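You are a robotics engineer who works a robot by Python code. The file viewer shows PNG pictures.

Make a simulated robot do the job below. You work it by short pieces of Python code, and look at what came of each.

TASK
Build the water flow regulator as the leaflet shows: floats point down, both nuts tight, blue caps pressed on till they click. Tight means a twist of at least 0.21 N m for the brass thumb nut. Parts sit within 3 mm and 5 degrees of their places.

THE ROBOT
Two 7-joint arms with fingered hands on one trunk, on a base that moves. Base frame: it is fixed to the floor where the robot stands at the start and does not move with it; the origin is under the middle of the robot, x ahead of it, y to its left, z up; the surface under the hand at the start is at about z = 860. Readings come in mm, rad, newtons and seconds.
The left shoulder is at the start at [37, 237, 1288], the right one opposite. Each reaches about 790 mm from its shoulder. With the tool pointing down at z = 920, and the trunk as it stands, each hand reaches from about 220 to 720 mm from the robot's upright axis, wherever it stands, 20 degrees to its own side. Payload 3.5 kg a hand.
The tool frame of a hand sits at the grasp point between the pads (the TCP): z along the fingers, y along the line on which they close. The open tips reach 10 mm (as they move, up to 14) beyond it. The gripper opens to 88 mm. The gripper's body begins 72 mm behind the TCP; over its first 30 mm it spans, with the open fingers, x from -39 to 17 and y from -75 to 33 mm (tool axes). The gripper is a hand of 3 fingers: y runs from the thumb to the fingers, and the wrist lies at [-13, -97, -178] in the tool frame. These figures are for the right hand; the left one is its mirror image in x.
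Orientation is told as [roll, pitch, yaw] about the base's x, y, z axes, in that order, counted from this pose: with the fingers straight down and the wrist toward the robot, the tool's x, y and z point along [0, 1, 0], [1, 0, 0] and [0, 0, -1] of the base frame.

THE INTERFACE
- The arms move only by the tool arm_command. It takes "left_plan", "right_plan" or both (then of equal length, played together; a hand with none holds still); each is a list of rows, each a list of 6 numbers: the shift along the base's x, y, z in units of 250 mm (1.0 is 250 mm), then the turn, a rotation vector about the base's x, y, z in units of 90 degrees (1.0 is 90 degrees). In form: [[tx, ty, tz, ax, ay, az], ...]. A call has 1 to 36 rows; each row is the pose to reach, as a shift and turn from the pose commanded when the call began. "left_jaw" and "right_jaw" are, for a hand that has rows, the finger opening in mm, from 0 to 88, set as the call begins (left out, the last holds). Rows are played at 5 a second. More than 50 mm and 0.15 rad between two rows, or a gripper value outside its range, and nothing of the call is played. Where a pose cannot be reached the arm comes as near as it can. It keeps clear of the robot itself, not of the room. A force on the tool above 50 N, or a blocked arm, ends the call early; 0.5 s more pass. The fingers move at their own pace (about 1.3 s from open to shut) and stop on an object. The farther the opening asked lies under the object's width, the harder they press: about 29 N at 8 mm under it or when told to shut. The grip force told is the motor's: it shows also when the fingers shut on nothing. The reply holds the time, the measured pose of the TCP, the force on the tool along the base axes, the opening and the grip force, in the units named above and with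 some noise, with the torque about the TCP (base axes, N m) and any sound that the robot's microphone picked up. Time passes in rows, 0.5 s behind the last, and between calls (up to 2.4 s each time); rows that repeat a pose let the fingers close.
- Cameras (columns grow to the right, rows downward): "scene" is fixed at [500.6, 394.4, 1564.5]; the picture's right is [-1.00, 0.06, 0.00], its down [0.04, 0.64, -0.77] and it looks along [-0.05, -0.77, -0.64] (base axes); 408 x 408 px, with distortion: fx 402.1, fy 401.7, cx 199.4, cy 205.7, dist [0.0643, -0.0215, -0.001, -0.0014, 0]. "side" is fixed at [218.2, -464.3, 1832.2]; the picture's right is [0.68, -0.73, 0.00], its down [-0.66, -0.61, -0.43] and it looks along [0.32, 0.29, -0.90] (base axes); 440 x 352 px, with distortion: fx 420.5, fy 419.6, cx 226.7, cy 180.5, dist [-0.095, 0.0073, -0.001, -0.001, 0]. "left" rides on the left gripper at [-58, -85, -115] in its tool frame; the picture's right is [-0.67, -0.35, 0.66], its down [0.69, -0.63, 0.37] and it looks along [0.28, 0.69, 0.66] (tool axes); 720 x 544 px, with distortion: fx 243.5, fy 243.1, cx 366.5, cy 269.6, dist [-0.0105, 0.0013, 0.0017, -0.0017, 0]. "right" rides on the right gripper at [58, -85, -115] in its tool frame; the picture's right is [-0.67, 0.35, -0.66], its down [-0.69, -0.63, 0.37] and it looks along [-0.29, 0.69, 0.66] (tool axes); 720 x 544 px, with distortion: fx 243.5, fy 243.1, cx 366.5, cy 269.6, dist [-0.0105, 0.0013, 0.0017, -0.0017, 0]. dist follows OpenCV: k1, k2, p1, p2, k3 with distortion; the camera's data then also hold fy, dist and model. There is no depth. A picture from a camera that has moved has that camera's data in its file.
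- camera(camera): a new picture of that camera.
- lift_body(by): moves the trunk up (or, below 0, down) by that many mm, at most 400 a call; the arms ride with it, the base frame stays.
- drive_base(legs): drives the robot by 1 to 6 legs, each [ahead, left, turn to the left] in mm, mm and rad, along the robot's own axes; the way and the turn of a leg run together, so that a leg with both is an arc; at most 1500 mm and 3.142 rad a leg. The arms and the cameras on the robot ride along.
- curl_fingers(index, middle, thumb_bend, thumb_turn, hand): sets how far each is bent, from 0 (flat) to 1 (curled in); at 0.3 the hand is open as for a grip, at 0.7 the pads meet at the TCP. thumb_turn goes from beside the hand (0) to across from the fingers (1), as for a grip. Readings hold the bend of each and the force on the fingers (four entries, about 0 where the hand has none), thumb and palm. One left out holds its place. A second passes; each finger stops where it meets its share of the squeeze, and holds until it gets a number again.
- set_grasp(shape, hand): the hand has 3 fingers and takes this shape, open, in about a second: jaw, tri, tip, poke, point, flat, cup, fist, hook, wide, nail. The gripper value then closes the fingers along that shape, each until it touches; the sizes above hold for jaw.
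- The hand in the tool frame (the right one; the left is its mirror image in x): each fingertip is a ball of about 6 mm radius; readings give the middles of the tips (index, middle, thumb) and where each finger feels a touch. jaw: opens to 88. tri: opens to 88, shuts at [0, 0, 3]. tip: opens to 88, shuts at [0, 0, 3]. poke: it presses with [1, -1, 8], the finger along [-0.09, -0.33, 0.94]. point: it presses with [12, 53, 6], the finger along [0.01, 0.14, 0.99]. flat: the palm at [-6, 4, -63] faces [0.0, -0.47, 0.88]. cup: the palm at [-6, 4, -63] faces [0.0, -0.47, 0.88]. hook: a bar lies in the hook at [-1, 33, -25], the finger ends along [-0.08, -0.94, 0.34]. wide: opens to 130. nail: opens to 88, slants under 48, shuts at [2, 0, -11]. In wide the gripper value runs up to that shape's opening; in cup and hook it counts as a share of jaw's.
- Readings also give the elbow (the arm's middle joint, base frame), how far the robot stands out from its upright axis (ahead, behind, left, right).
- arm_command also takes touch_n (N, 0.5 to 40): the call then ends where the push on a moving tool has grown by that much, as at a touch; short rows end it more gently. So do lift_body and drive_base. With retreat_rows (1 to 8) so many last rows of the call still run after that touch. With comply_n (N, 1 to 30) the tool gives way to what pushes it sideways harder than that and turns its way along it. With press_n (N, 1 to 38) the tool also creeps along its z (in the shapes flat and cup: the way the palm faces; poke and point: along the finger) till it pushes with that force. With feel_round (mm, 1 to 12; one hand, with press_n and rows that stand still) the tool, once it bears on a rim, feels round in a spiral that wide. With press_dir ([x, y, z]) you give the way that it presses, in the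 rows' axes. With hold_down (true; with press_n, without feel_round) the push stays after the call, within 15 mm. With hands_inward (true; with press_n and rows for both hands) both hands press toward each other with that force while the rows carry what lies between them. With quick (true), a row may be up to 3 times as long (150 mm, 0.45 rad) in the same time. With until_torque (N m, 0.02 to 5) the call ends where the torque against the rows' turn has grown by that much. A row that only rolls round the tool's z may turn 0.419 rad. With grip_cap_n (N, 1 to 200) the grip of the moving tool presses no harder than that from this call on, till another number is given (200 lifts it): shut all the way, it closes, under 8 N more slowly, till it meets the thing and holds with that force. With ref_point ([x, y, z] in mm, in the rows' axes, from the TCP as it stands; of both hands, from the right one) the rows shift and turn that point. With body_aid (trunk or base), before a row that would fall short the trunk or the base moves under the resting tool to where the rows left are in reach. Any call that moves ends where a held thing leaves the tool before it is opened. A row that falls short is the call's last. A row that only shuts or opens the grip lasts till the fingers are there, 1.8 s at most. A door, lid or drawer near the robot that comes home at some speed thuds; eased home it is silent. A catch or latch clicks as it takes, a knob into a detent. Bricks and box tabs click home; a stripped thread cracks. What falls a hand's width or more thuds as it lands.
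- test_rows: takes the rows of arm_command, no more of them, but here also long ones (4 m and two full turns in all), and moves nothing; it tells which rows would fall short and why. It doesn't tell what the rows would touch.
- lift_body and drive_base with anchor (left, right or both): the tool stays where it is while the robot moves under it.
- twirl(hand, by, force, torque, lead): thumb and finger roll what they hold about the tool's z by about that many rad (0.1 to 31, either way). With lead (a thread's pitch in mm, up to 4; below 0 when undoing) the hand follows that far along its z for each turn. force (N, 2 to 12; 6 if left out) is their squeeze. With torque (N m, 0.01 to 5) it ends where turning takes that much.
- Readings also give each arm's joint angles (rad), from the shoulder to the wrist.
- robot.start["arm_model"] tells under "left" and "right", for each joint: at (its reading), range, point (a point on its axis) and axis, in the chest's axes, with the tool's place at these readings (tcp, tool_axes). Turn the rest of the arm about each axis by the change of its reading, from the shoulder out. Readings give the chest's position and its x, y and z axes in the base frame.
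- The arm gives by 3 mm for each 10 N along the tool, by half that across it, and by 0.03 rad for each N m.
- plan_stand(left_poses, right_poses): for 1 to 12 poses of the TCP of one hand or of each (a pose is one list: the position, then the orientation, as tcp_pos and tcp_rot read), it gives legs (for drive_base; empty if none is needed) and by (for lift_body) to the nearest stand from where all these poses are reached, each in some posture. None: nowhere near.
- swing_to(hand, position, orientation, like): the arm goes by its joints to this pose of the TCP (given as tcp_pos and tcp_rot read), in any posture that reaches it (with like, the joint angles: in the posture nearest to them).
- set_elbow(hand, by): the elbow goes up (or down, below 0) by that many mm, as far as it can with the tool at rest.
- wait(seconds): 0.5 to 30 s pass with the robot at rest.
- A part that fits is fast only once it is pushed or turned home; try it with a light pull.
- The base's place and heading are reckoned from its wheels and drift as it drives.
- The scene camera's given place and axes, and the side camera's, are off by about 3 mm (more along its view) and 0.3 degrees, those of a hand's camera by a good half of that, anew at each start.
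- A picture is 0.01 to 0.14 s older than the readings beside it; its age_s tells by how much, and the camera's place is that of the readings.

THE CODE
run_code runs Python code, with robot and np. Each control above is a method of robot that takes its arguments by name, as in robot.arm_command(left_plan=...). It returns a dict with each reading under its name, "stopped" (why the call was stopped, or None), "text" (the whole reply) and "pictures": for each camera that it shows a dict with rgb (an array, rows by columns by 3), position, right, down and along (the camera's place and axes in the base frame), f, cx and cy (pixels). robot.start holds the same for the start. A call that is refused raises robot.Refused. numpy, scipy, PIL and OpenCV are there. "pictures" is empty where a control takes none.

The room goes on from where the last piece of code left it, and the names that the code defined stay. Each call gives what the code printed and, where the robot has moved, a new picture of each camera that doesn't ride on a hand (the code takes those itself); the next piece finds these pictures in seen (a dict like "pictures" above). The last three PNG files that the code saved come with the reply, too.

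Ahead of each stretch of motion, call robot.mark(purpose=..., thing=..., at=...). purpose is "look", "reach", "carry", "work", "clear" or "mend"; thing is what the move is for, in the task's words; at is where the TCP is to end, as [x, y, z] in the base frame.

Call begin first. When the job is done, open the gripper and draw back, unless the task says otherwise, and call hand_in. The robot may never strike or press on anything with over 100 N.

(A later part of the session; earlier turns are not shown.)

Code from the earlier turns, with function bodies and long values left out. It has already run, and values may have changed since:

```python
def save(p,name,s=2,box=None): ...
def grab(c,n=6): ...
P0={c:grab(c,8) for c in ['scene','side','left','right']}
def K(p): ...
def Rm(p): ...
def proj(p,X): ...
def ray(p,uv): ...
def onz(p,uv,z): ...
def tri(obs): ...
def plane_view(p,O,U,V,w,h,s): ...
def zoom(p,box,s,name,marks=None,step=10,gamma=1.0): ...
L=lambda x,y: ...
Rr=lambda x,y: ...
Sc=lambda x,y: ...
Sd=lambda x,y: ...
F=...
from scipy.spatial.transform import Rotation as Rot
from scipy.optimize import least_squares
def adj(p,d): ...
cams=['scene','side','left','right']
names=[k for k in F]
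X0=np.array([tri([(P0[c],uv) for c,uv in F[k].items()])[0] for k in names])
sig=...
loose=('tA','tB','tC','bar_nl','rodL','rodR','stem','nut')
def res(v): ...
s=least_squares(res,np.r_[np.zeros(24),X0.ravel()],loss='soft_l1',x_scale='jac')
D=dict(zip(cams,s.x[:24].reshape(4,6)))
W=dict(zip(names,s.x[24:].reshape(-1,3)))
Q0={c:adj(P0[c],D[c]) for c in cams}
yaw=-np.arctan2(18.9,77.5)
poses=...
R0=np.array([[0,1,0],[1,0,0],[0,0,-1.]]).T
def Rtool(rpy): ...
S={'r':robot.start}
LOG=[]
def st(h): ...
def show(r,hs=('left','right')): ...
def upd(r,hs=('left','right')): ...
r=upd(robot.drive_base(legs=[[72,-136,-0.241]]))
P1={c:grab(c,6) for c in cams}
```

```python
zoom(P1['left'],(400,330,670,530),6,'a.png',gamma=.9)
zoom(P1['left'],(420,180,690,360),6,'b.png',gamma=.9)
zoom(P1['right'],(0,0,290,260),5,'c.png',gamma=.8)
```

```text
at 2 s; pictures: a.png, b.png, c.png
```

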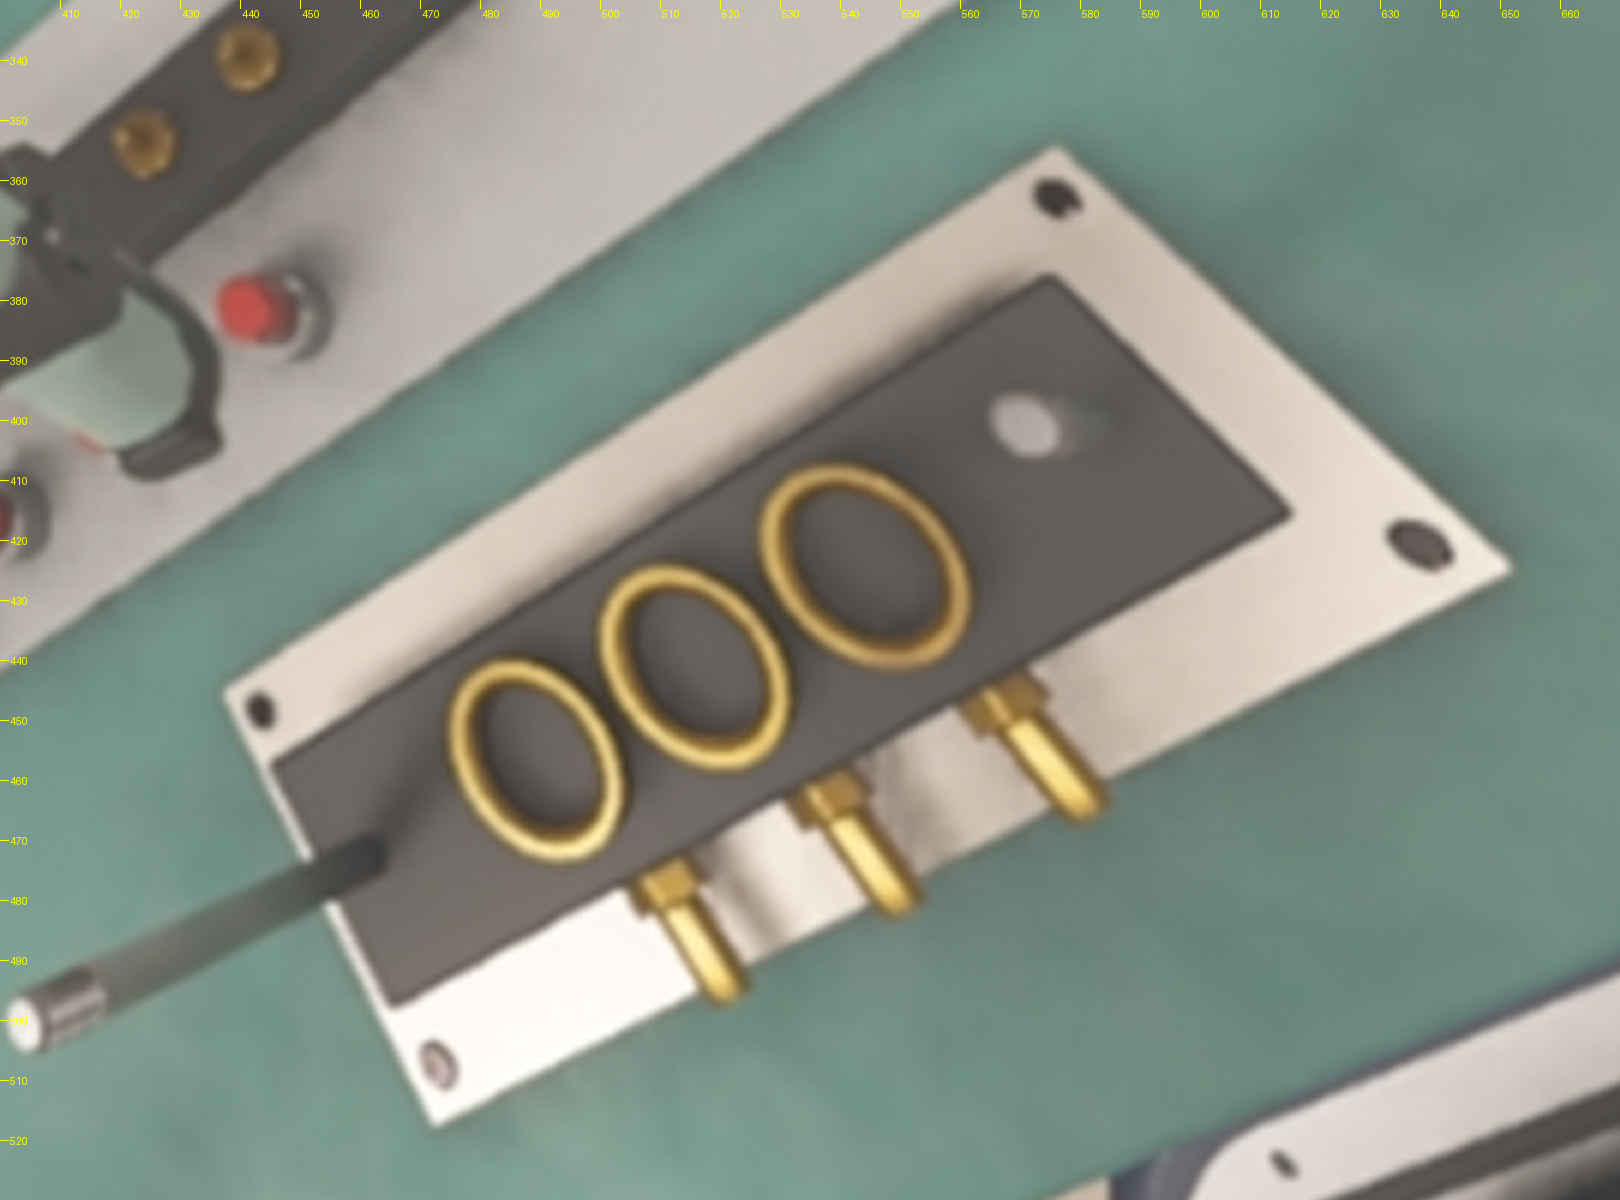

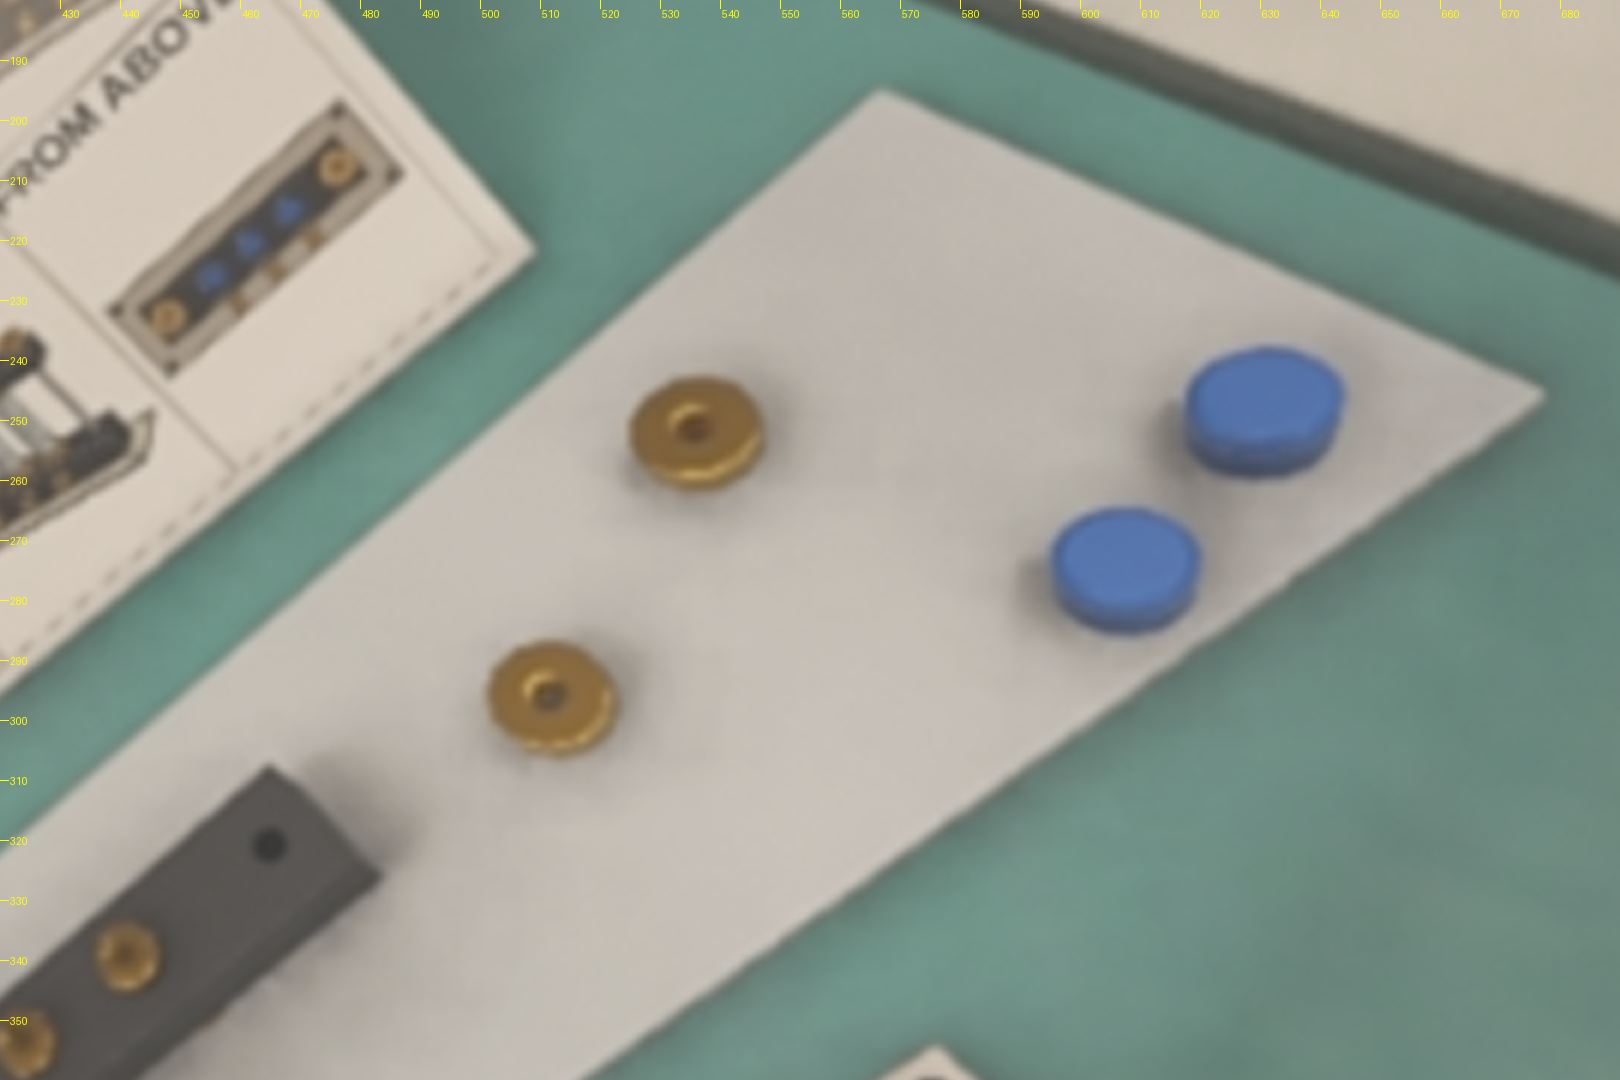

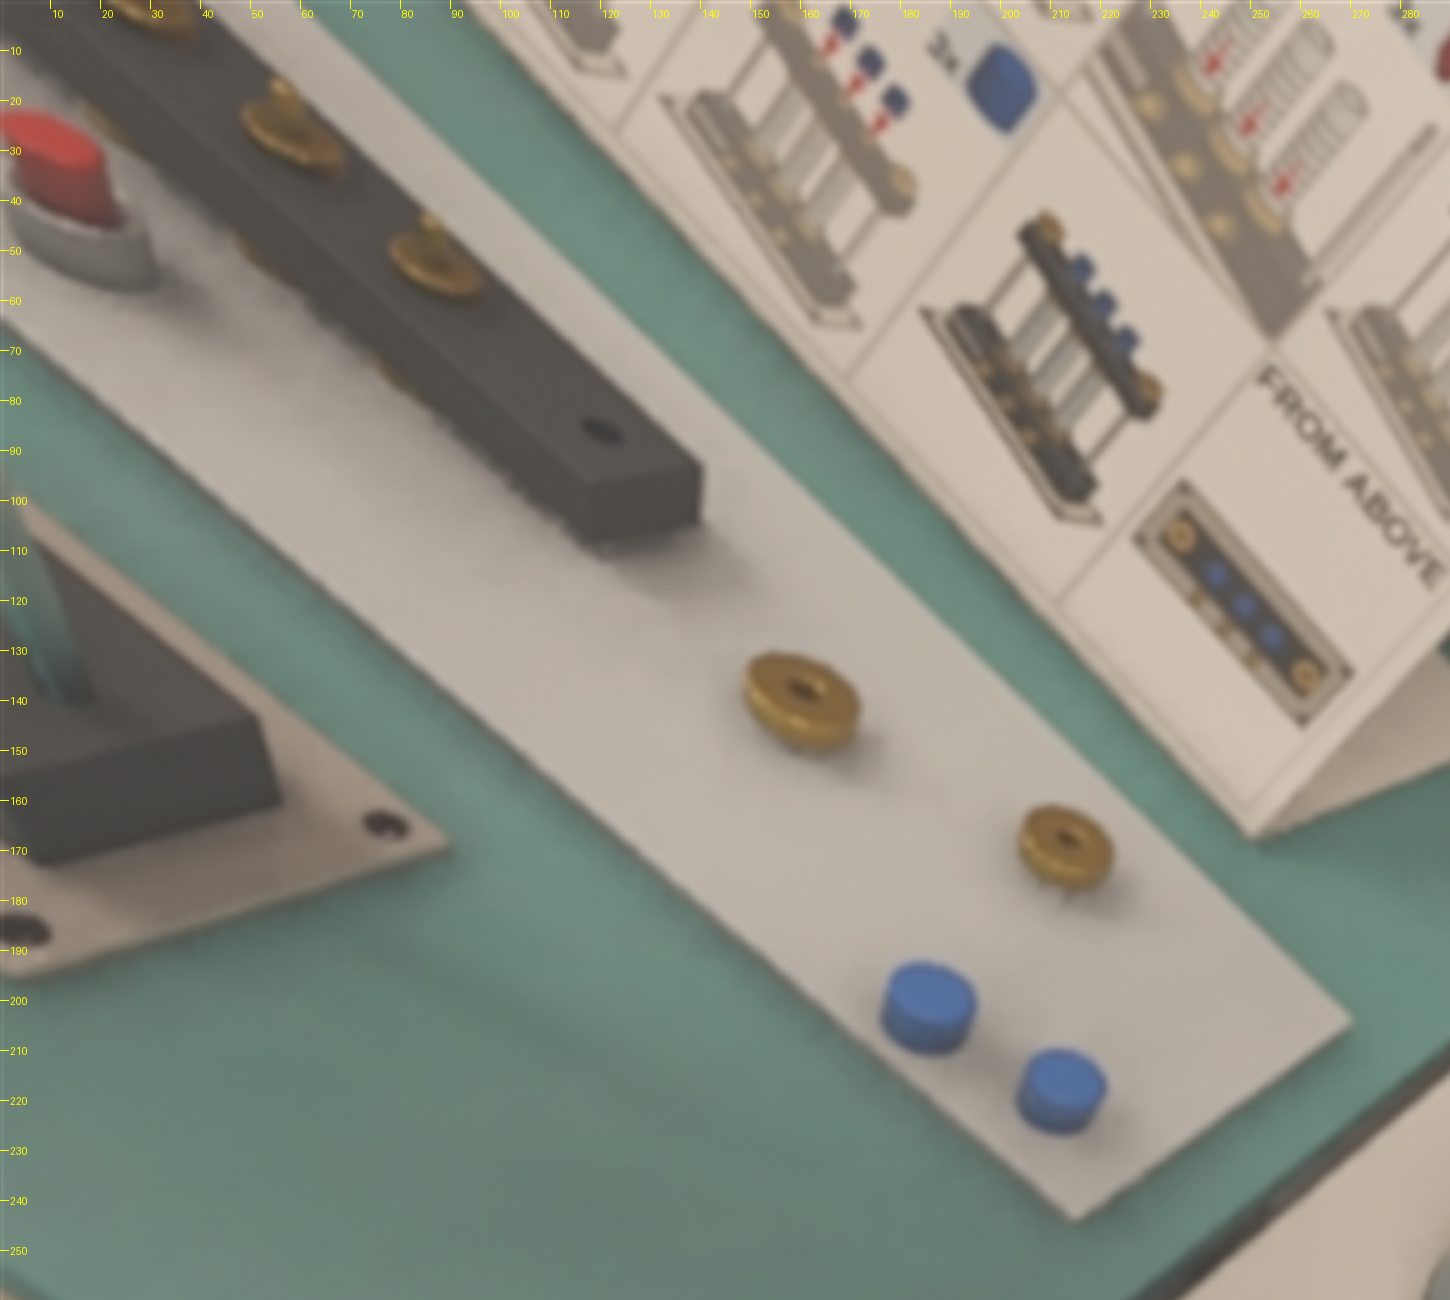

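```python
VIEWS={}  # name: dict(pic,cam,pre,obs)
for c in cams:
    VIEWS['0'+c]=dict(pic=P0[c],cam=c,pre=True,obs={k:o[c] for k,o in F.items() if c in o and not (k=='bar_nl' and c=='left') and not k.startswith(('stem','tA','tB','tC'))})
A=lambda x,y:(400+x/6,330+y/6);B=lambda x,y:(420+x/6,180+y/6);C=lambda x,y:(x/5,y/5)
VIEWS['1left']=dict(pic=P1['left'],cam='left',pre=False,obs=dict(scr_fl=A(261,711),scr_nl=A(438,1064),scr_fr=A(1058,198),scr_nr=A(1421,545),
  ring1=A(536,759),ring2=A(694,666),ring3=A(864,565),rodRtop=A(1024,426),rodLtop=A(24,1025),fl3=A(244,307),
  holeR=B(269,845),bar_fr=B(269,762),bar_nr=B(385,875),nut1=B(547,692),nut2=B(694,424),cap2=B(1126,556),cap3=B(1266,396),tray_fr=B(880,86),tray_nr=B(1549,394)))
VIEWS['1right']=dict(pic=P1['right'],cam='right',pre=False,obs=dict(scr_fr=C(386,825),holeR=C(602,432),bar_fr=C(705,464),nut1=C(804,687),nut2=C(1068,837),cap2=C(931,993),cap3=C(1066,1076),tray_fr=C(1357,1021),tray_nr=C(1075,1222),fl3=C(48,140)))
def xf(p,T):
    q=dict(p);Rz=Rot.from_rotvec([0,0,T[2]]).as_matrix()
    q['position']=Rz@np.array(p['position'])+[T[0],T[1],0]
    for k in ('right','down','along'): q[k]=Rz@np.array(p[k])
    return q
BA={'T':np.zeros(3),'D':dict(D),'E':{}}
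def campose(vn,T=None,Dm=None,E=None):
    v=VIEWS[vn];T=BA['T'] if T is None else T;Dm=Dm or BA['D'];E=BA['E'] if E is None else E
    d=Dm[v['cam']]+E.get(vn,np.zeros(6))
    q=adj(v['pic'],d)
    return xf(q,T) if v['pre'] else q
SE=np.array([.8,.8,.8,.0015,.0015,.0015])
def runBA(verbose=True):
    names=sorted({k for v in VIEWS.values() for k in v['obs']})
    idx={k:i for i,k in enumerate(names)}
    hv=[n for n,v in VIEWS.items() if v['cam'] in('left','right')]
    x0=np.r_[BA['T'],np.concatenate([BA['D'][c] for c in cams]),np.concatenate([BA['E'].get(n,np.zeros(6)) for n in hv]),np.concatenate([W[k] for k in names])]
    def un(x):
        return x[:3],dict(zip(cams,x[3:27].reshape(4,6))),dict(zip(hv,x[27:27+6*len(hv)].reshape(-1,6))),x[27+6*len(hv):].reshape(-1,3)
    def f(x):
        T,Dm,E,X=un(x);out=[T/[10,10,.02]]+[Dm[c]/sig[c] for c in cams]+[E[n]/SE for n in hv]
        for n,v in VIEWS.items():
            ks=list(v['obs']);q=campose(n,T,Dm,E)
            w=np.array([0.7 if k.startswith(('rodLbot','rodRbot','bar_','tray','nut')) else .3 for k in ks])
            out.append(((proj(q,X[[idx[k] for k in ks]])-np.array([v['obs'][k] for k in ks]))/w[:,None]).ravel())
        return np.concatenate(out)
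    s=least_squares(f,x0,loss='soft_l1',x_scale='jac')
    T,Dm,E,X=un(s.x);BA.update(T=T,D=Dm,E=E);W.update(dict(zip(names,X)))
    if verbose:
        print('T',T,'cost',s.cost)
        for c in cams: print(c,Dm[c])
        for n in hv: print(n,E[n])
        for n,v in VIEWS.items():
            q=campose(n)
            bad=[(k,(proj(q,W[k])[0]-uv).round(1).tolist()) for k,uv in v['obs'].items() if np.abs(proj(q,W[k])[0]-uv).max()>.6]
            print(n,bad)
Wold=dict(W)
runBA()
for k in W: print(k,W[k].round(1))
print(np.linalg.norm(W['rodLtop']-W['rodRtop']),np.linalg.norm(W['holeL']-W['holeR']),np.linalg.norm(W['ring1']-W['ring3']))
```

```text
T [-0.1454 -4.3405  0.    ] cost 28.977257721759173
scene [ 1.0505 -0.9993 -0.5392 -0.0015 -0.0003 -0.0008]
side [-0.8091 -4.2829  0.7604  0.0006  0.0013 -0.0027]
left [ 0.4771  0.833   1.9622  0.0001  0.0016 -0.0025]
right [ 1.1295  0.3882  0.4291  0.0007 -0.001   0.0025]
0left [-0.1061  0.2173 -0.1558 -0.0003 -0.0001 -0.0003]
0right [ 0.4132  0.0536  0.1373  0.0001 -0.001   0.001 ]
1left [ 0.2142 -0.0441  0.2864  0.0003  0.0004 -0.0002]
1right [-0.162   0.0303 -0.1061  0.      0.0007 -0.0003]
0scene []
0side [('rodRtop', [0.1, -0.9])]
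0left [('bar_nr', [0.4, 0.6])]
0right []
1left [('bar_nr', [-4.7, -1.7])]
1right []
scr_nl [ 442.6 -124.8  869. ]
scr_fl [ 512.2 -141.6  869.3]
scr_nr [ 388.1 -349.   869.3]
scr_fr [ 457.6 -366.1  869.4]
ring1 [ 459.1 -206.7  914.6]
ring2 [ 449.7 -245.4  914.7]
ring3 [ 440.3 -284.1  914.6]
rodLtop [ 471.  -158.5 1042.8]
rodRtop [ 429.2 -332.3 1041.5]
rodLbot [ 471.3 -158.4  903.8]
rodRbot [ 429.1 -332.5  904.2]
holeL [ 631.6 -149.2  902.7]
holeR [ 593.3 -323.9  901.7]
fl1 [ 591.  -116.4  901.8]
fl2 [ 577.8 -169.3  901.9]
fl3 [ 565.2 -222.8  901.4]
cap1 [592.7 -74.9 890.1]
cap2 [ 488.4 -484.2  889.3]
cap3 [ 487.1 -526.8  889.7]
nut1 [ 566.3 -398.5  886.1]
nut2 [ 577.3 -478.   887. ]
tray_nl [587.6  -8.2 868.8]
tray_nr [ 454.9 -553.6  868. ]
tray_fr [ 599.6 -588.9  869.7]
tAtop [613.4 -36.9 970.9]
tBtop [ 658.1 -104.1  969.2]
tCtop [695.9 -55.4 969.5]
tAbot [616.  -34.3 870.6]
tBbot [ 661.6 -102.4  871. ]
tCbot [698.3 -54.6 872.3]
bar_nl [ 616.3 -132.4  903.1]
bar_fl [ 651.9 -139.5  901.7]
bar_fr [ 607.4 -342.1  901.6]
bar_nr [ 571.6 -333.5  902.1]
stem1 [ 620.5 -193.4  919.7]
stem2 [ 611.5 -230.7  922.6]
stem3 [ 603.  -269.7  921.9]
178.7681827092248 178.8847110050533 79.7228531985604
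at 2 s; pictures: none, as the robot has not moved
```

```python
YAW=float(-np.arctan2(W['rodLtop'][0]-W['rodRtop'][0],W['rodLtop'][1]-W['rodRtop'][1]));print('YAW',YAW)
Uh=np.array([np.cos(YAW),np.sin(YAW),0]);Vh=np.array([-np.sin(YAW),np.cos(YAW),0]);Z=np.array([0,0,1.])
MOUNT={'left':np.array([-58,-85,-115.]),'right':np.array([58,-85,-115.])}
RC={h:Rot.from_matrix(np.mean([Rm(P1[h])@Rtool(st(h)[1]),Rm(P0[h])@Rtool(robot.start[h+'_tcp_rot'])],0)).as_matrix() for h in MOUNT}
M=np.diag([-1,1,1.]);RC['left']=Rot.from_matrix((RC['left']+M@RC['right']@M)/2).as_matrix();RC['right']=M@RC['left']@M
def tool_from_pic(p,h):
    Rt=Rot.from_matrix(Rm(p).T@RC[h]).as_matrix()
    return np.array(p['position'])-Rt@MOUNT[h],Rt
def rpy(Rt): return Rot.from_matrix(Rt@R0.T).as_euler('xyz')
CMD={}
for h in MOUNT:
    p,Rt=tool_from_pic(P1[h],h);print(h,p,rpy(Rt));CMD[h]=((p+st(h)[0])/2,Rt)
def path(p0,Ra,way,v=200,w=0.6,blend=30,ramp=2.0,n=None):
    # way: list of (pos, rpy or None); rounded corners, eased speed
    pts=[np.array(p0,float)];Rs=[Rot.from_matrix(Ra)]
    for p,o in way:
        pts.append(np.array(p,float));Rs.append(Rs[-1] if o is None else Rot.from_matrix(Rtool(o)))
    Xs=[np.r_[p,(R*Rs[0].inv()).as_rotvec()*v/w] for p,R in zip(pts,Rs)]
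    dense=[Xs[0]]
    for i in range(1,len(Xs)-1):
        a,b,c=Xs[i-1],Xs[i],Xs[i+1];la=np.linalg.norm(b-a)+1e-9;lc=np.linalg.norm(c-b)+1e-9
        A_=b+(a-b)*min(blend/la,.5);C_=b+(c-b)*min(blend/lc,.5)
        for t in np.linspace(0,1,12): dense.append((1-t)**2*A_+2*t*(1-t)*b+t*t*C_)
    dense.append(Xs[-1]);dense=np.array(dense)
    dd=np.diff(dense,axis=0);s=np.r_[0,np.cumsum(np.maximum(np.linalg.norm(dd[:,:3],axis=1),np.linalg.norm(dd[:,3:],axis=1))+1e-9)]
    Ltot=s[-1]
    if n is None: n=max(1,int(np.ceil(Ltot/(v*.2)+(ramp if Ltot>8 else 0))))
    k=np.arange(n)+.5;sp=np.minimum(1,np.minimum(k,n-k)/max(ramp,1e-3));ss=np.cumsum(sp)/sp.sum()*Ltot
    X=np.stack([np.interp(ss,s,dense[:,j]) for j in range(6)],1)
    rows=np.c_[(X[:,:3]-pts[0])/250,X[:,3:]*w/v/(np.pi/2)]
    return rows,(pts[-1],Rs[-1].as_matrix())
def move(h,way,jaw=None,v=200,w=0.6,blend=30,ramp=2.0,n=None,hold=0,test=False,**kw):
    rows,end=path(*CMD[h],way,v,w,blend,ramp,n)
    rows=rows.tolist();rows+= [rows[-1]]*hold
    if test:
        print(len(rows),robot.test_rows(**{h+'_plan':rows})['text']);return rows
    a={h+'_plan':rows}
    if jaw is not None:a[h+'_jaw']=jaw
    r=robot.arm_command(**a,**kw);upd(r,(h,))
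    if r['stopped'] or 'press_n' in kw or 'comply_n' in kw:
        p,Rt=tool_from_pic(robot.camera(camera=h)['pictures'][h],h);CMD[h]=(p,end[1]);print('  CMD reset to',p.round(1))
    else: CMD[h]=end
    return r
def look(h,n=4):
    p=grab(h,n);tp,Rt=tool_from_pic(p,h)
    print(' cam-tcp',tp.round(1),rpy(Rt).round(4),' cmd',CMD[h][0].round(1),' read',st(h)[0],'elbow',S['r'][h+'_elbow'],'q',S['r'][h+'_joint angles'])
    return p
TB=np.array([659.5,-108,969.5]);TA=np.array([614.5,-40.3,969.5]);TC=np.array([697,-59.7,969.5])
O=[0,0,YAW]
way=[([640,-135,1070],O),([TB[0],TB[1],1000],O)]
move('left',way,test=True,blend=50)
robot.mark(purpose='reach',thing='tube',at=[659.5,-108,1000])
move('left',way,jaw=46,blend=50)
P2=look('left')
zoom(P2,(0,0,720,544),2,'left.png',marks=proj(adj(P2,BA['D']['left']),np.array([W[k] for k in W if not k.startswith(('tA','tB','tC','stem'))]+[TA,TB,TC])),step=50)
```

```text
YAW -0.2360929239713908
left [ 510.4907 -311.8724 1189.1112] [ 0.0035  0.0023 -0.2427]
right [ 289.32   -656.8557 1171.8567] [ 0.0031  0.0019 -0.2417]
11 every row is in reach
left fingertips at the last pose, as now bent (base frame): [[706.0, -122.0, 999.0], [710.0, -109.0, 998.0], [610.0, -94.0, 1000.0]]
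t 5.2 stopped: None
  left [659.4, -108.0, 1001.7] [-0.004, 0.003, -0.238] F [-0.2, 0.9, 0.8] T [0.0, 0.01, 0.03] w 45.6 gf 0.0
  > left joints allow a turn about the tool's z of: [1.745, -1.92]
 cam-tcp [ 659.7 -106.5 1003. ] [-0.0007  0.001  -0.2391]  cmd [ 659.5 -108.  1000. ]  read [ 659.4 -108.  1001.7] elbow [380.7, 131.6, 1100.1] q [0.752, 0.515, -0.469, 1.55, 0.937, -1.681, 1.136]
at 5 s; pictures: scene, side, left.png
```

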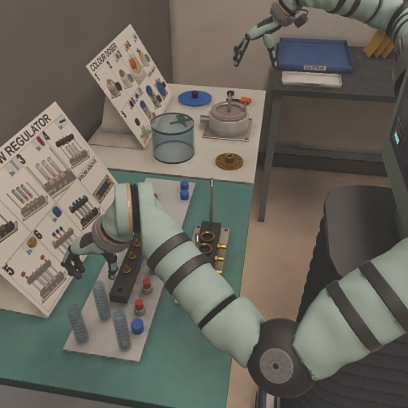

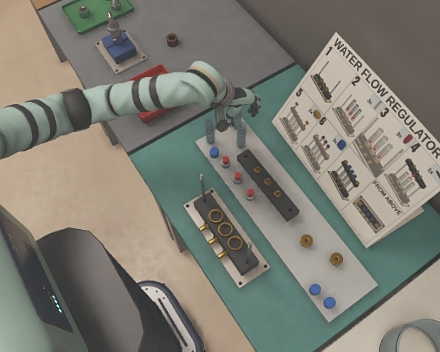

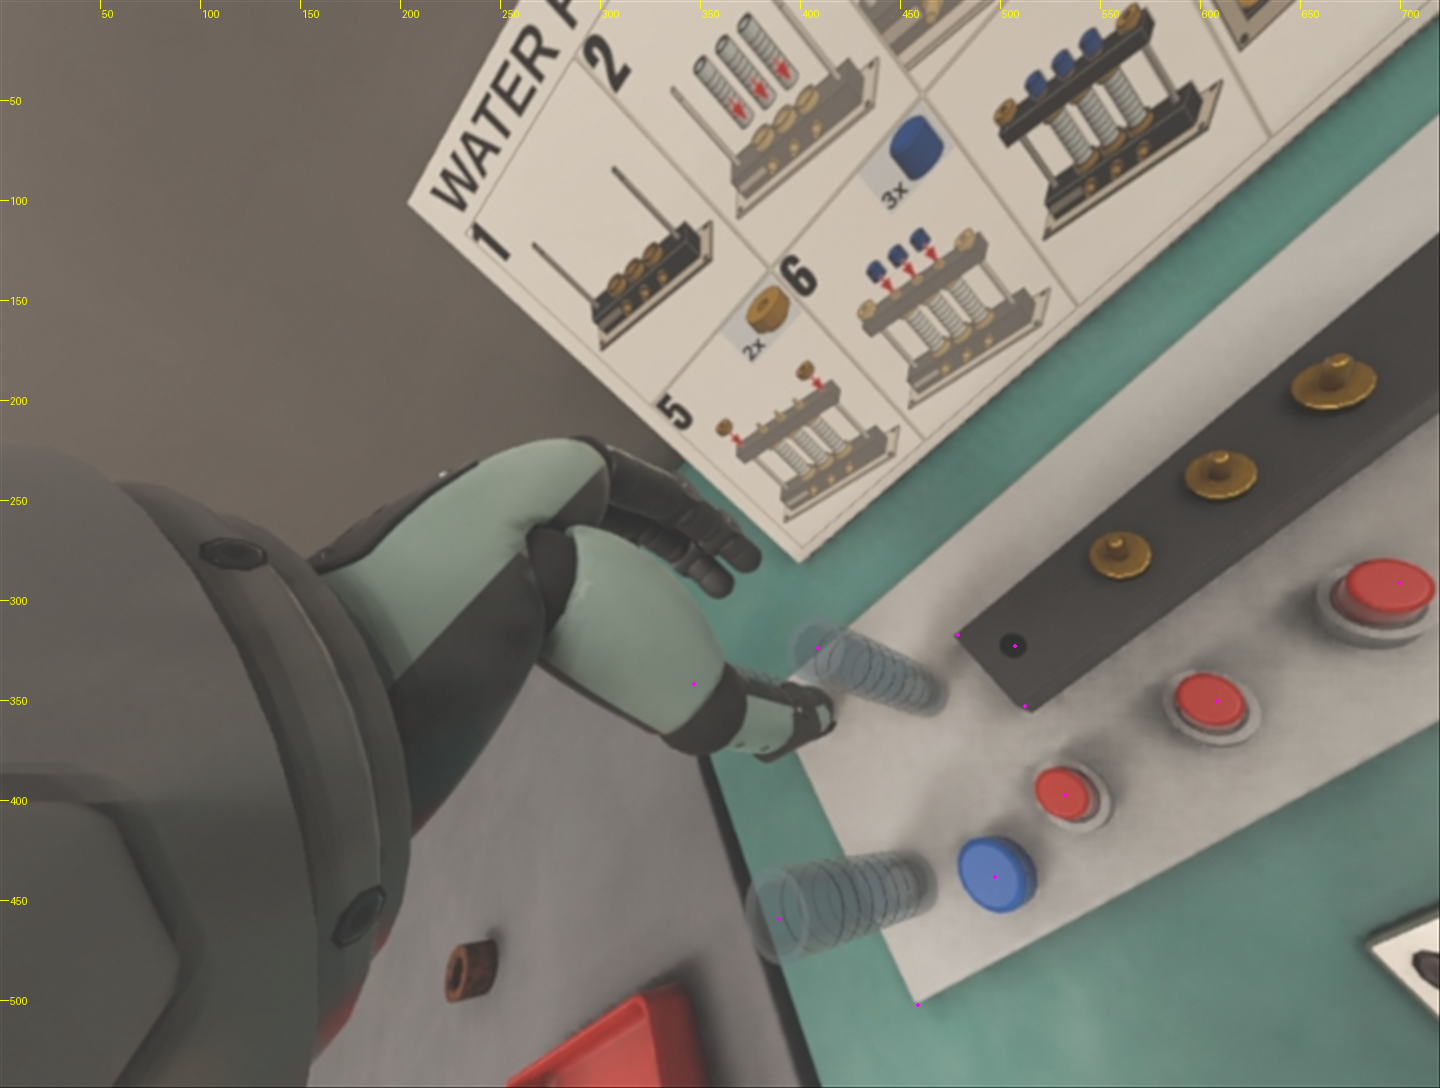

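```python
def circ(c,r,n=36,ax=Z):
    ax=np.array(ax,float);a=np.cross(ax,[1,0,0]);a/=np.linalg.norm(a);b=np.cross(ax,a);t=np.linspace(0,2*np.pi,n,endpoint=False)
    return np.array(c)+r*(np.cos(t)[:,None]*a+np.sin(t)[:,None]*b)
def enh(p,lo=None,hi=None,box=None):
    q=dict(p);a=p['rgb'].astype(np.float32)
    s=a if box is None else a[box[1]:box[3],box[0]:box[2]]
    lo=np.percentile(s,1) if lo is None else lo;hi=np.percentile(s,99.5) if hi is None else hi
    q['rgb']=np.clip((a-lo)/(hi-lo)*255,0,255).astype(np.uint8);return q
def tips(h,p):
    tp,Rt=tool_from_pic(p,h);return tp+np.array(S['r'][h+'_fingertips'])@Rt.T
P2=grab('left',12)
print(S['r']['left_fingertips'])
q=adj(P2,BA['D']['left'])
box=(330,250,500,400)
zoom(enh(P2,box=box),box,8,'a.png')
T_=tips('left',P2)
mk=np.vstack([circ(TB,12),circ(TB-[0,0,100],12),T_]+[circ(t,6,24,ax=(t-q['position'])/np.linalg.norm(t-q['position'])) for t in T_])
zoom(enh(P2,box=box),box,8,'b.png',marks=proj(q,mk))
zoom(P2,(360,160,720,520),4,'c.png')
```

```text
[[-4.9, 28.7, 3.8], [8.7, 28.5, 3.1], [-0.8, -30.1, 2.0]]
at 5 s; pictures: a.png, b.png, c.png
```

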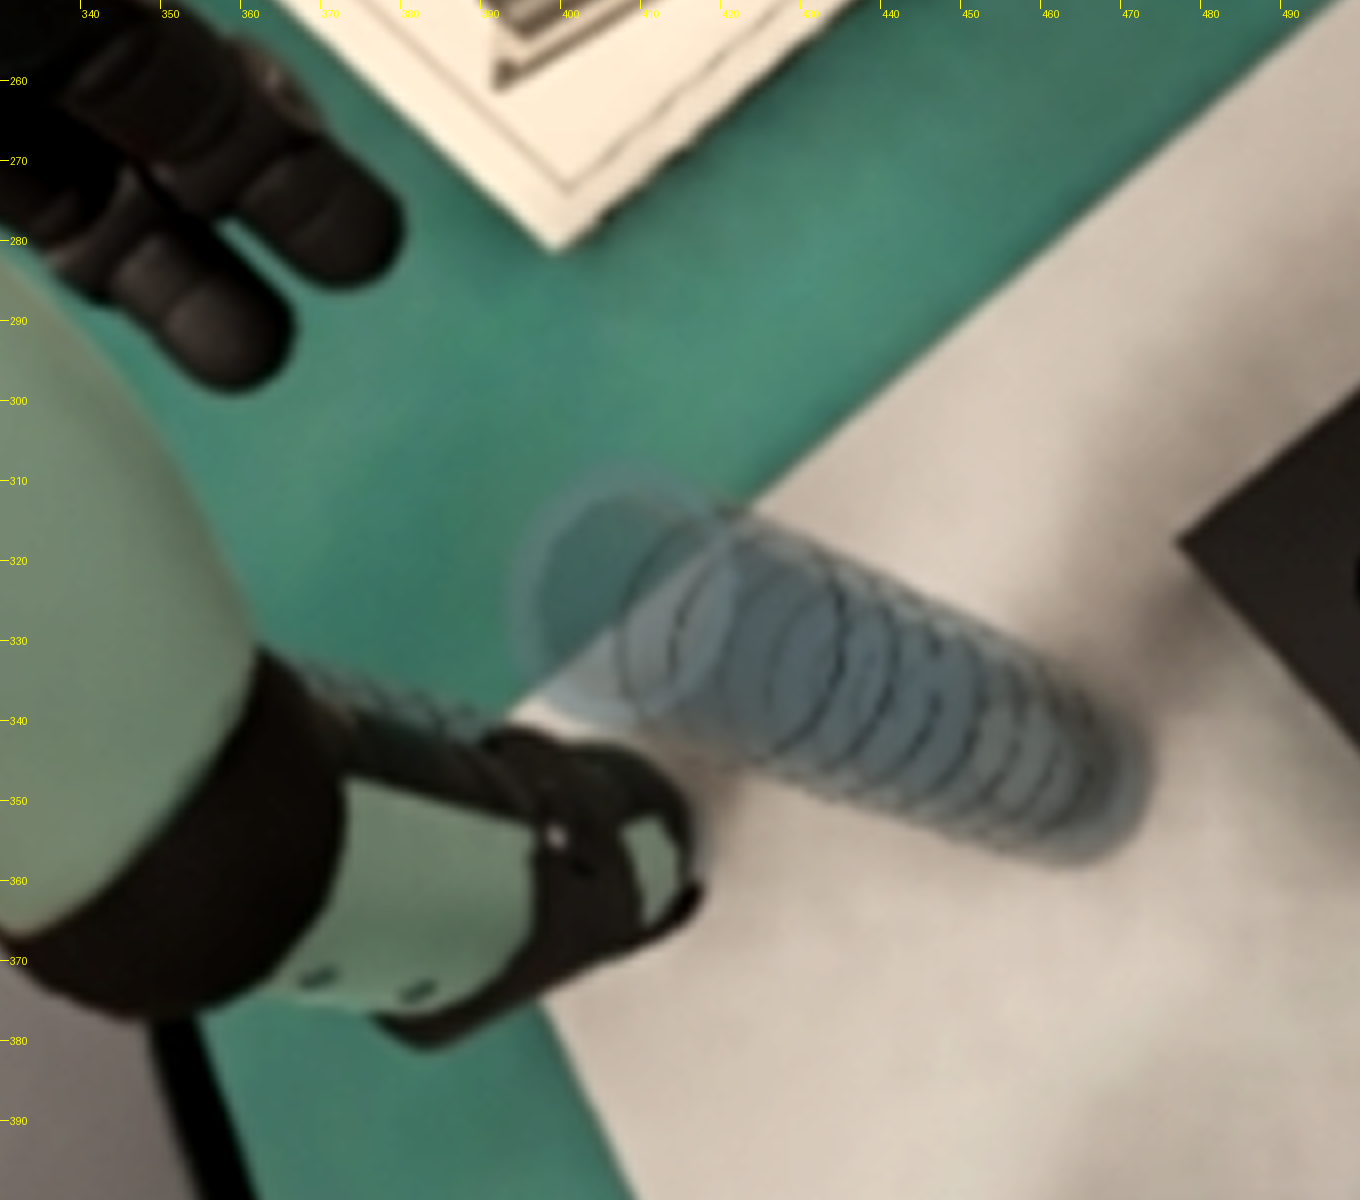

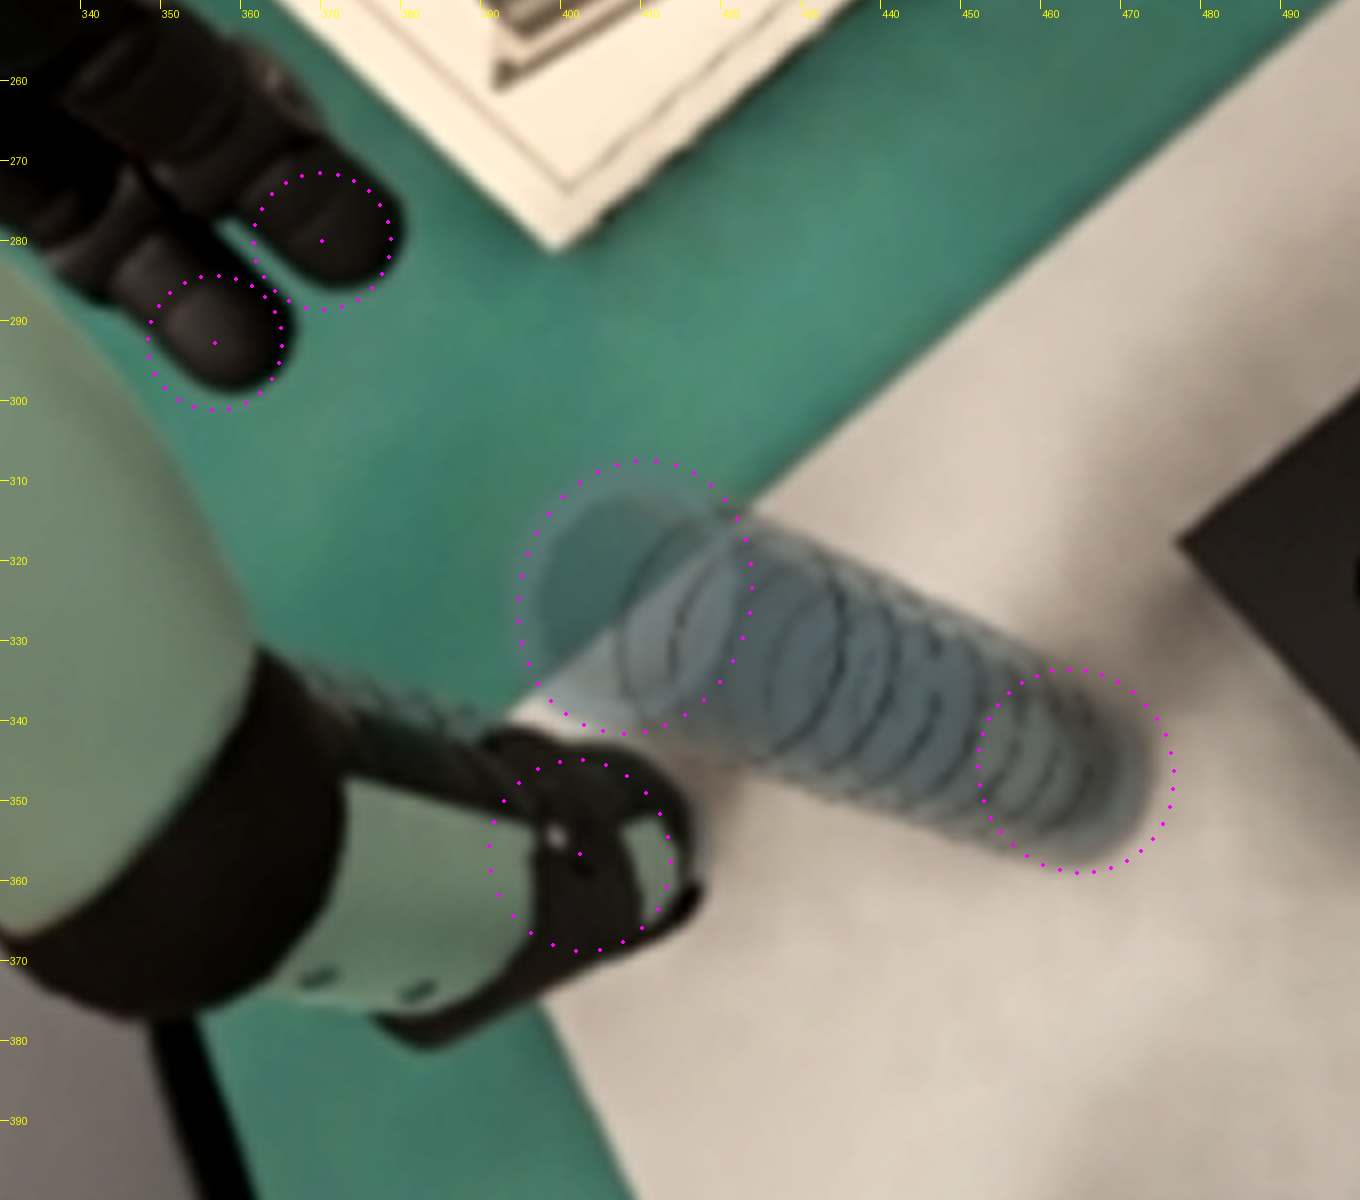

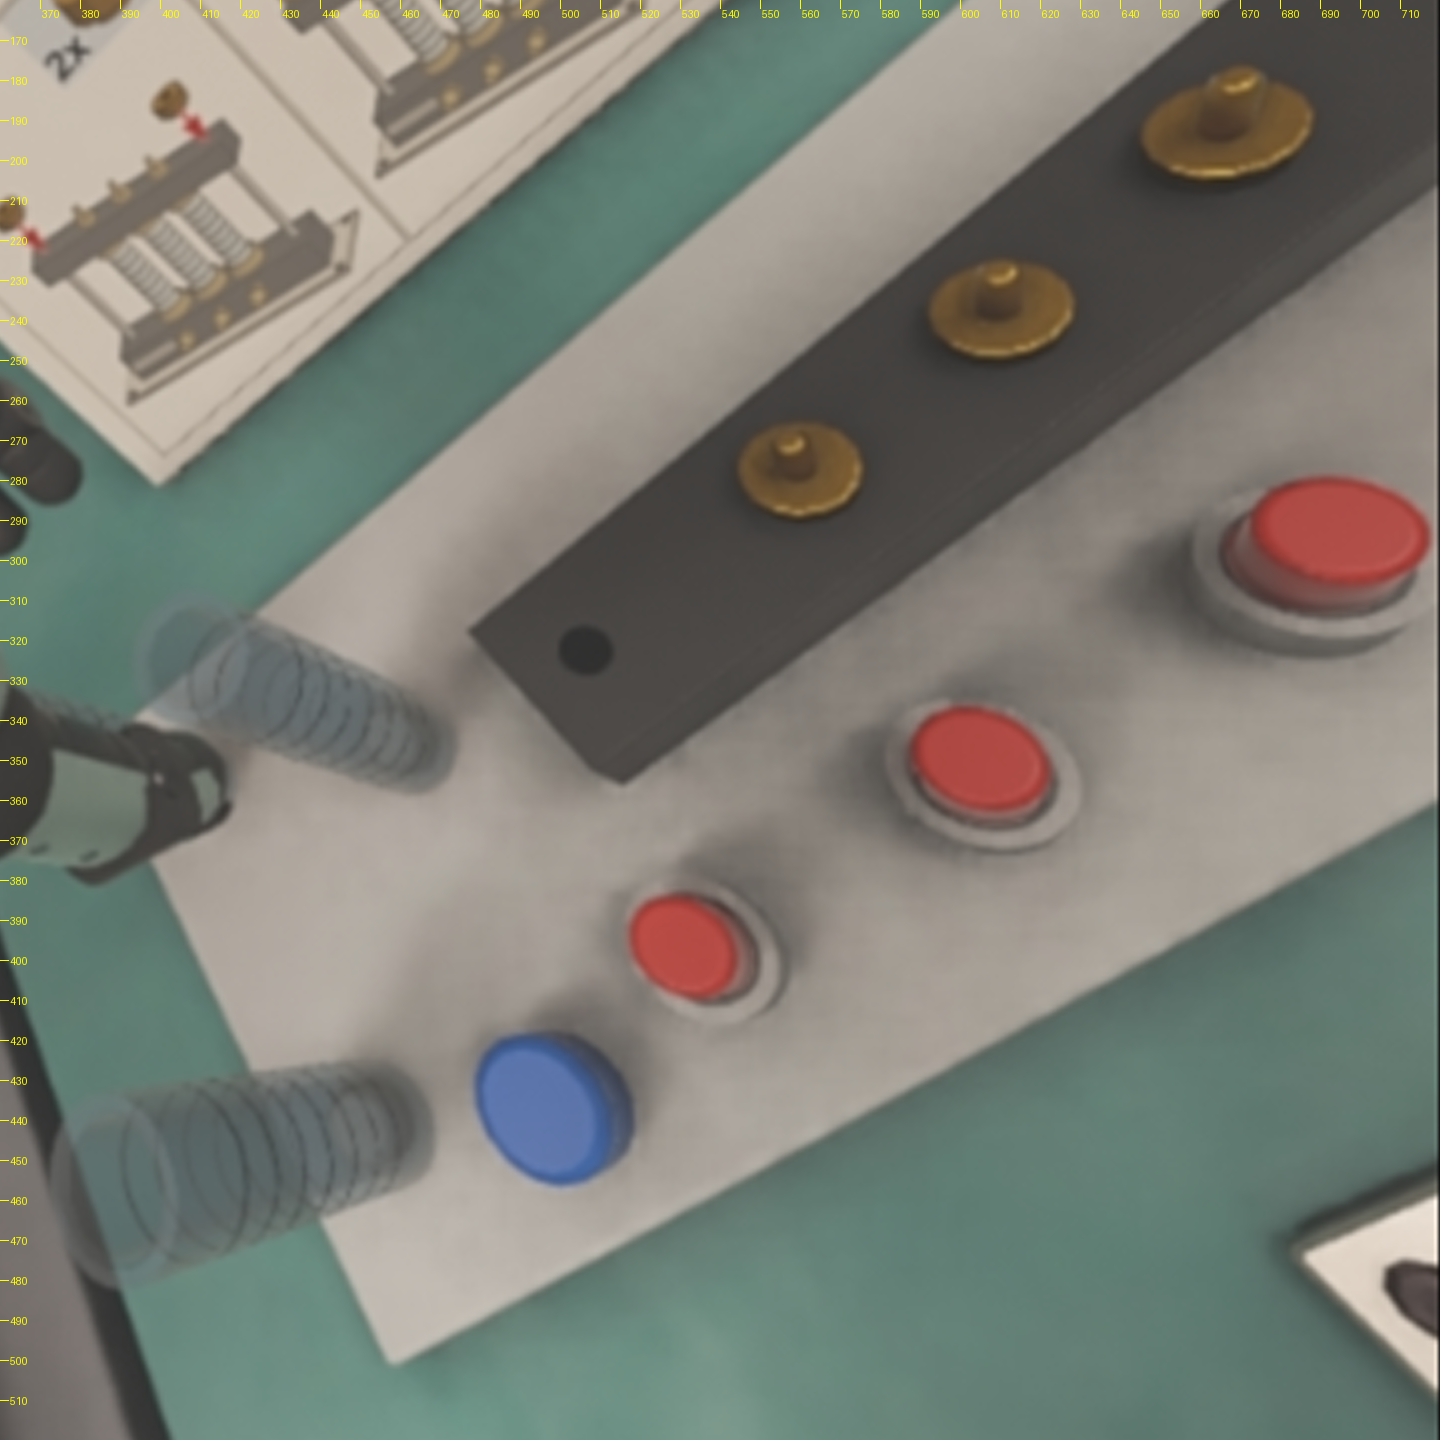

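```python
from scipy.ndimage import map_coordinates, gaussian_filter1d
def chan(p,mode):
    a=p['rgb'].astype(np.float32)
    if mode=='gray': return a.mean(2)
    if mode=='dark': return -a.mean(2)
    if mode=='red': return a[...,0]-a[...,1]
    if mode=='blue': return a[...,2]-a[...,0]
    if mode=='brass': return a[...,0]-a[...,2]
    if mode=='R': return a[...,0]
    if mode=='B': return a[...,2]
def edges(img,uv,nrm,hw=3,pol=-1):
    t=np.arange(-hw,hw+.01,.1);xy=uv[:,None]+nrm[:,None]*t[None,:,None]
    tan=np.c_[-nrm[:,1],nrm[:,0]]
    pr=np.mean([map_coordinates(img,[xy[...,1]+k*tan[:,1:2],xy[...,0]+k*tan[:,0:1]],order=3,mode='nearest') for k in(-.7,0,.7)],0)
    g=gaussian_filter1d(pr,4,axis=1,order=1)*10
    g=np.abs(g) if pol==0 else g*pol
    i=g.argmax(1);ok=(i>1)&(i<len(t)-2)&(uv[:,0]>2)&(uv[:,0]<img.shape[1]-3)&(uv[:,1]>2)&(uv[:,1]<img.shape[0]-3)
    return uv+nrm*t[i][:,None],g.max(1)*ok
def curve(q,c,r,ax=Z,n=48):
    uv=proj(q,circ(c,r,n,ax));d=np.roll(uv,-1,0)-np.roll(uv,1,0);nr=np.c_[d[:,1],-d[:,0]];nr/=np.linalg.norm(nr,axis=1)[:,None]
    if ((uv-uv.mean(0))*nr).sum()<0:nr=-nr
    return uv,nr
def fitcirc(q,c,r,mode,pol=-1,hw=3,fixr=False,sel=None,ax=Z,it=3,thr=.3):
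    img=chan(q,mode);c=np.array(c,float)
    for k in range(it):
        uv,nr=curve(q,c,r,ax);e,g=edges(img,uv,nr,hw if k==0 else min(hw,2),pol)
        m=np.ones(len(g),bool) if sel is None else sel(uv,nr)
        m&=g>thr*np.percentile(g[m],75)
        def f(x): return ((curve(q,[x[0],x[1],c[2]],r if fixr else x[2],ax)[0]-e)*nr).sum(1)[m]
        s=least_squares(f,[c[0],c[1],r],loss='cauchy',f_scale=.4)
        c[:2]=s.x[:2];r=r if fixr else s.x[2]
    return dict(c=c,r=r,uv=proj(q,c)[0],rms=float(np.median(np.abs(s.fun))),n=int(m.sum()),e=e[m])
def pf(k,f): print(k,f['c'].round(2),'r %.2f'%f['r'],f['uv'].round(2),'med %.2f n %d'%(f['rms'],f['n']))
obs={};mk=[]
for k,r_,mode,c0 in [('fl1',8.5,'R',(531,396.5)),('fl2',8.5,'R',(605,349.5)),('fl3',8.5,'red',(695,292.5)),('cap1',12,'B',(496,437)),('holeL',4.5,'dark',(506.5,322.5))]:
    f=fitcirc(q,onz(q,c0,W[k][2]),r_,'red' if k[:2]=='fl' else ('blue' if k[:3]=='cap' else mode));pf(k,f);obs[k]=f['uv'];mk+=list(f['e'])
for k,c0 in [('d1',(560,277)),('d2',(610.5,237)),('d3',(667,192))]:
    f=fitcirc(q,onz(q,c0,904),11,'brass');pf(k,f);mk+=list(f['e'])
for k,c0,z in [('tB',(408.3,324.3),969.5),('tA',(389.5,458),969.5)]:
    f=fitcirc(q,onz(q,c0,z),11.7,'gray',pol=0,hw=2);pf(k,f);mk+=list(f['e'])
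zoom(P2,(360,160,720,520),4,'c.png',marks=mk)
b2=(335,235,385,290);zoom(enh(P1['left'],0,200),b2,14,'a.png',step=5)
b2=(355,235,405,290);zoom(enh(P1['right'],0,200),b2,14,'b.png',step=5)
```

```text
fl1 [ 592.36 -115.96  901.78] r 7.72 [530.26 396.51] med 0.10 n 48
fl2 [ 579.41 -168.62  901.89] r 7.70 [604.65 349.52] med 0.10 n 48
fl3 [ 566.52 -221.43  901.35] r 7.70 [694.5  292.33] med 0.11 n 44
cap1 [594.34 -74.47 890.07] r 11.53 [494.99 436.96] med 0.10 n 48
holeL [ 632.58 -148.71  902.69] r 4.82 [506.2  322.52] med 0.01 n 48
d1 [ 623.02 -197.96  904.  ] r 9.07 [559.5  276.97] med 0.13 n 48
d2 [ 614.2  -237.21  904.  ] r 9.05 [609.63 237.05] med 0.15 n 48
d3 [ 605.43 -276.51  904.  ] r 9.01 [665.97 191.96] med 0.21 n 48
tB [ 660.99 -107.21  969.5 ] r 11.89 [406.81 323.8 ] med 0.11 n 35
tA [616.19 -40.02 969.5 ] r 11.92 [387.47 456.83] med 0.19 n 36
at 5 s; pictures: c.png, a.png, b.png
```

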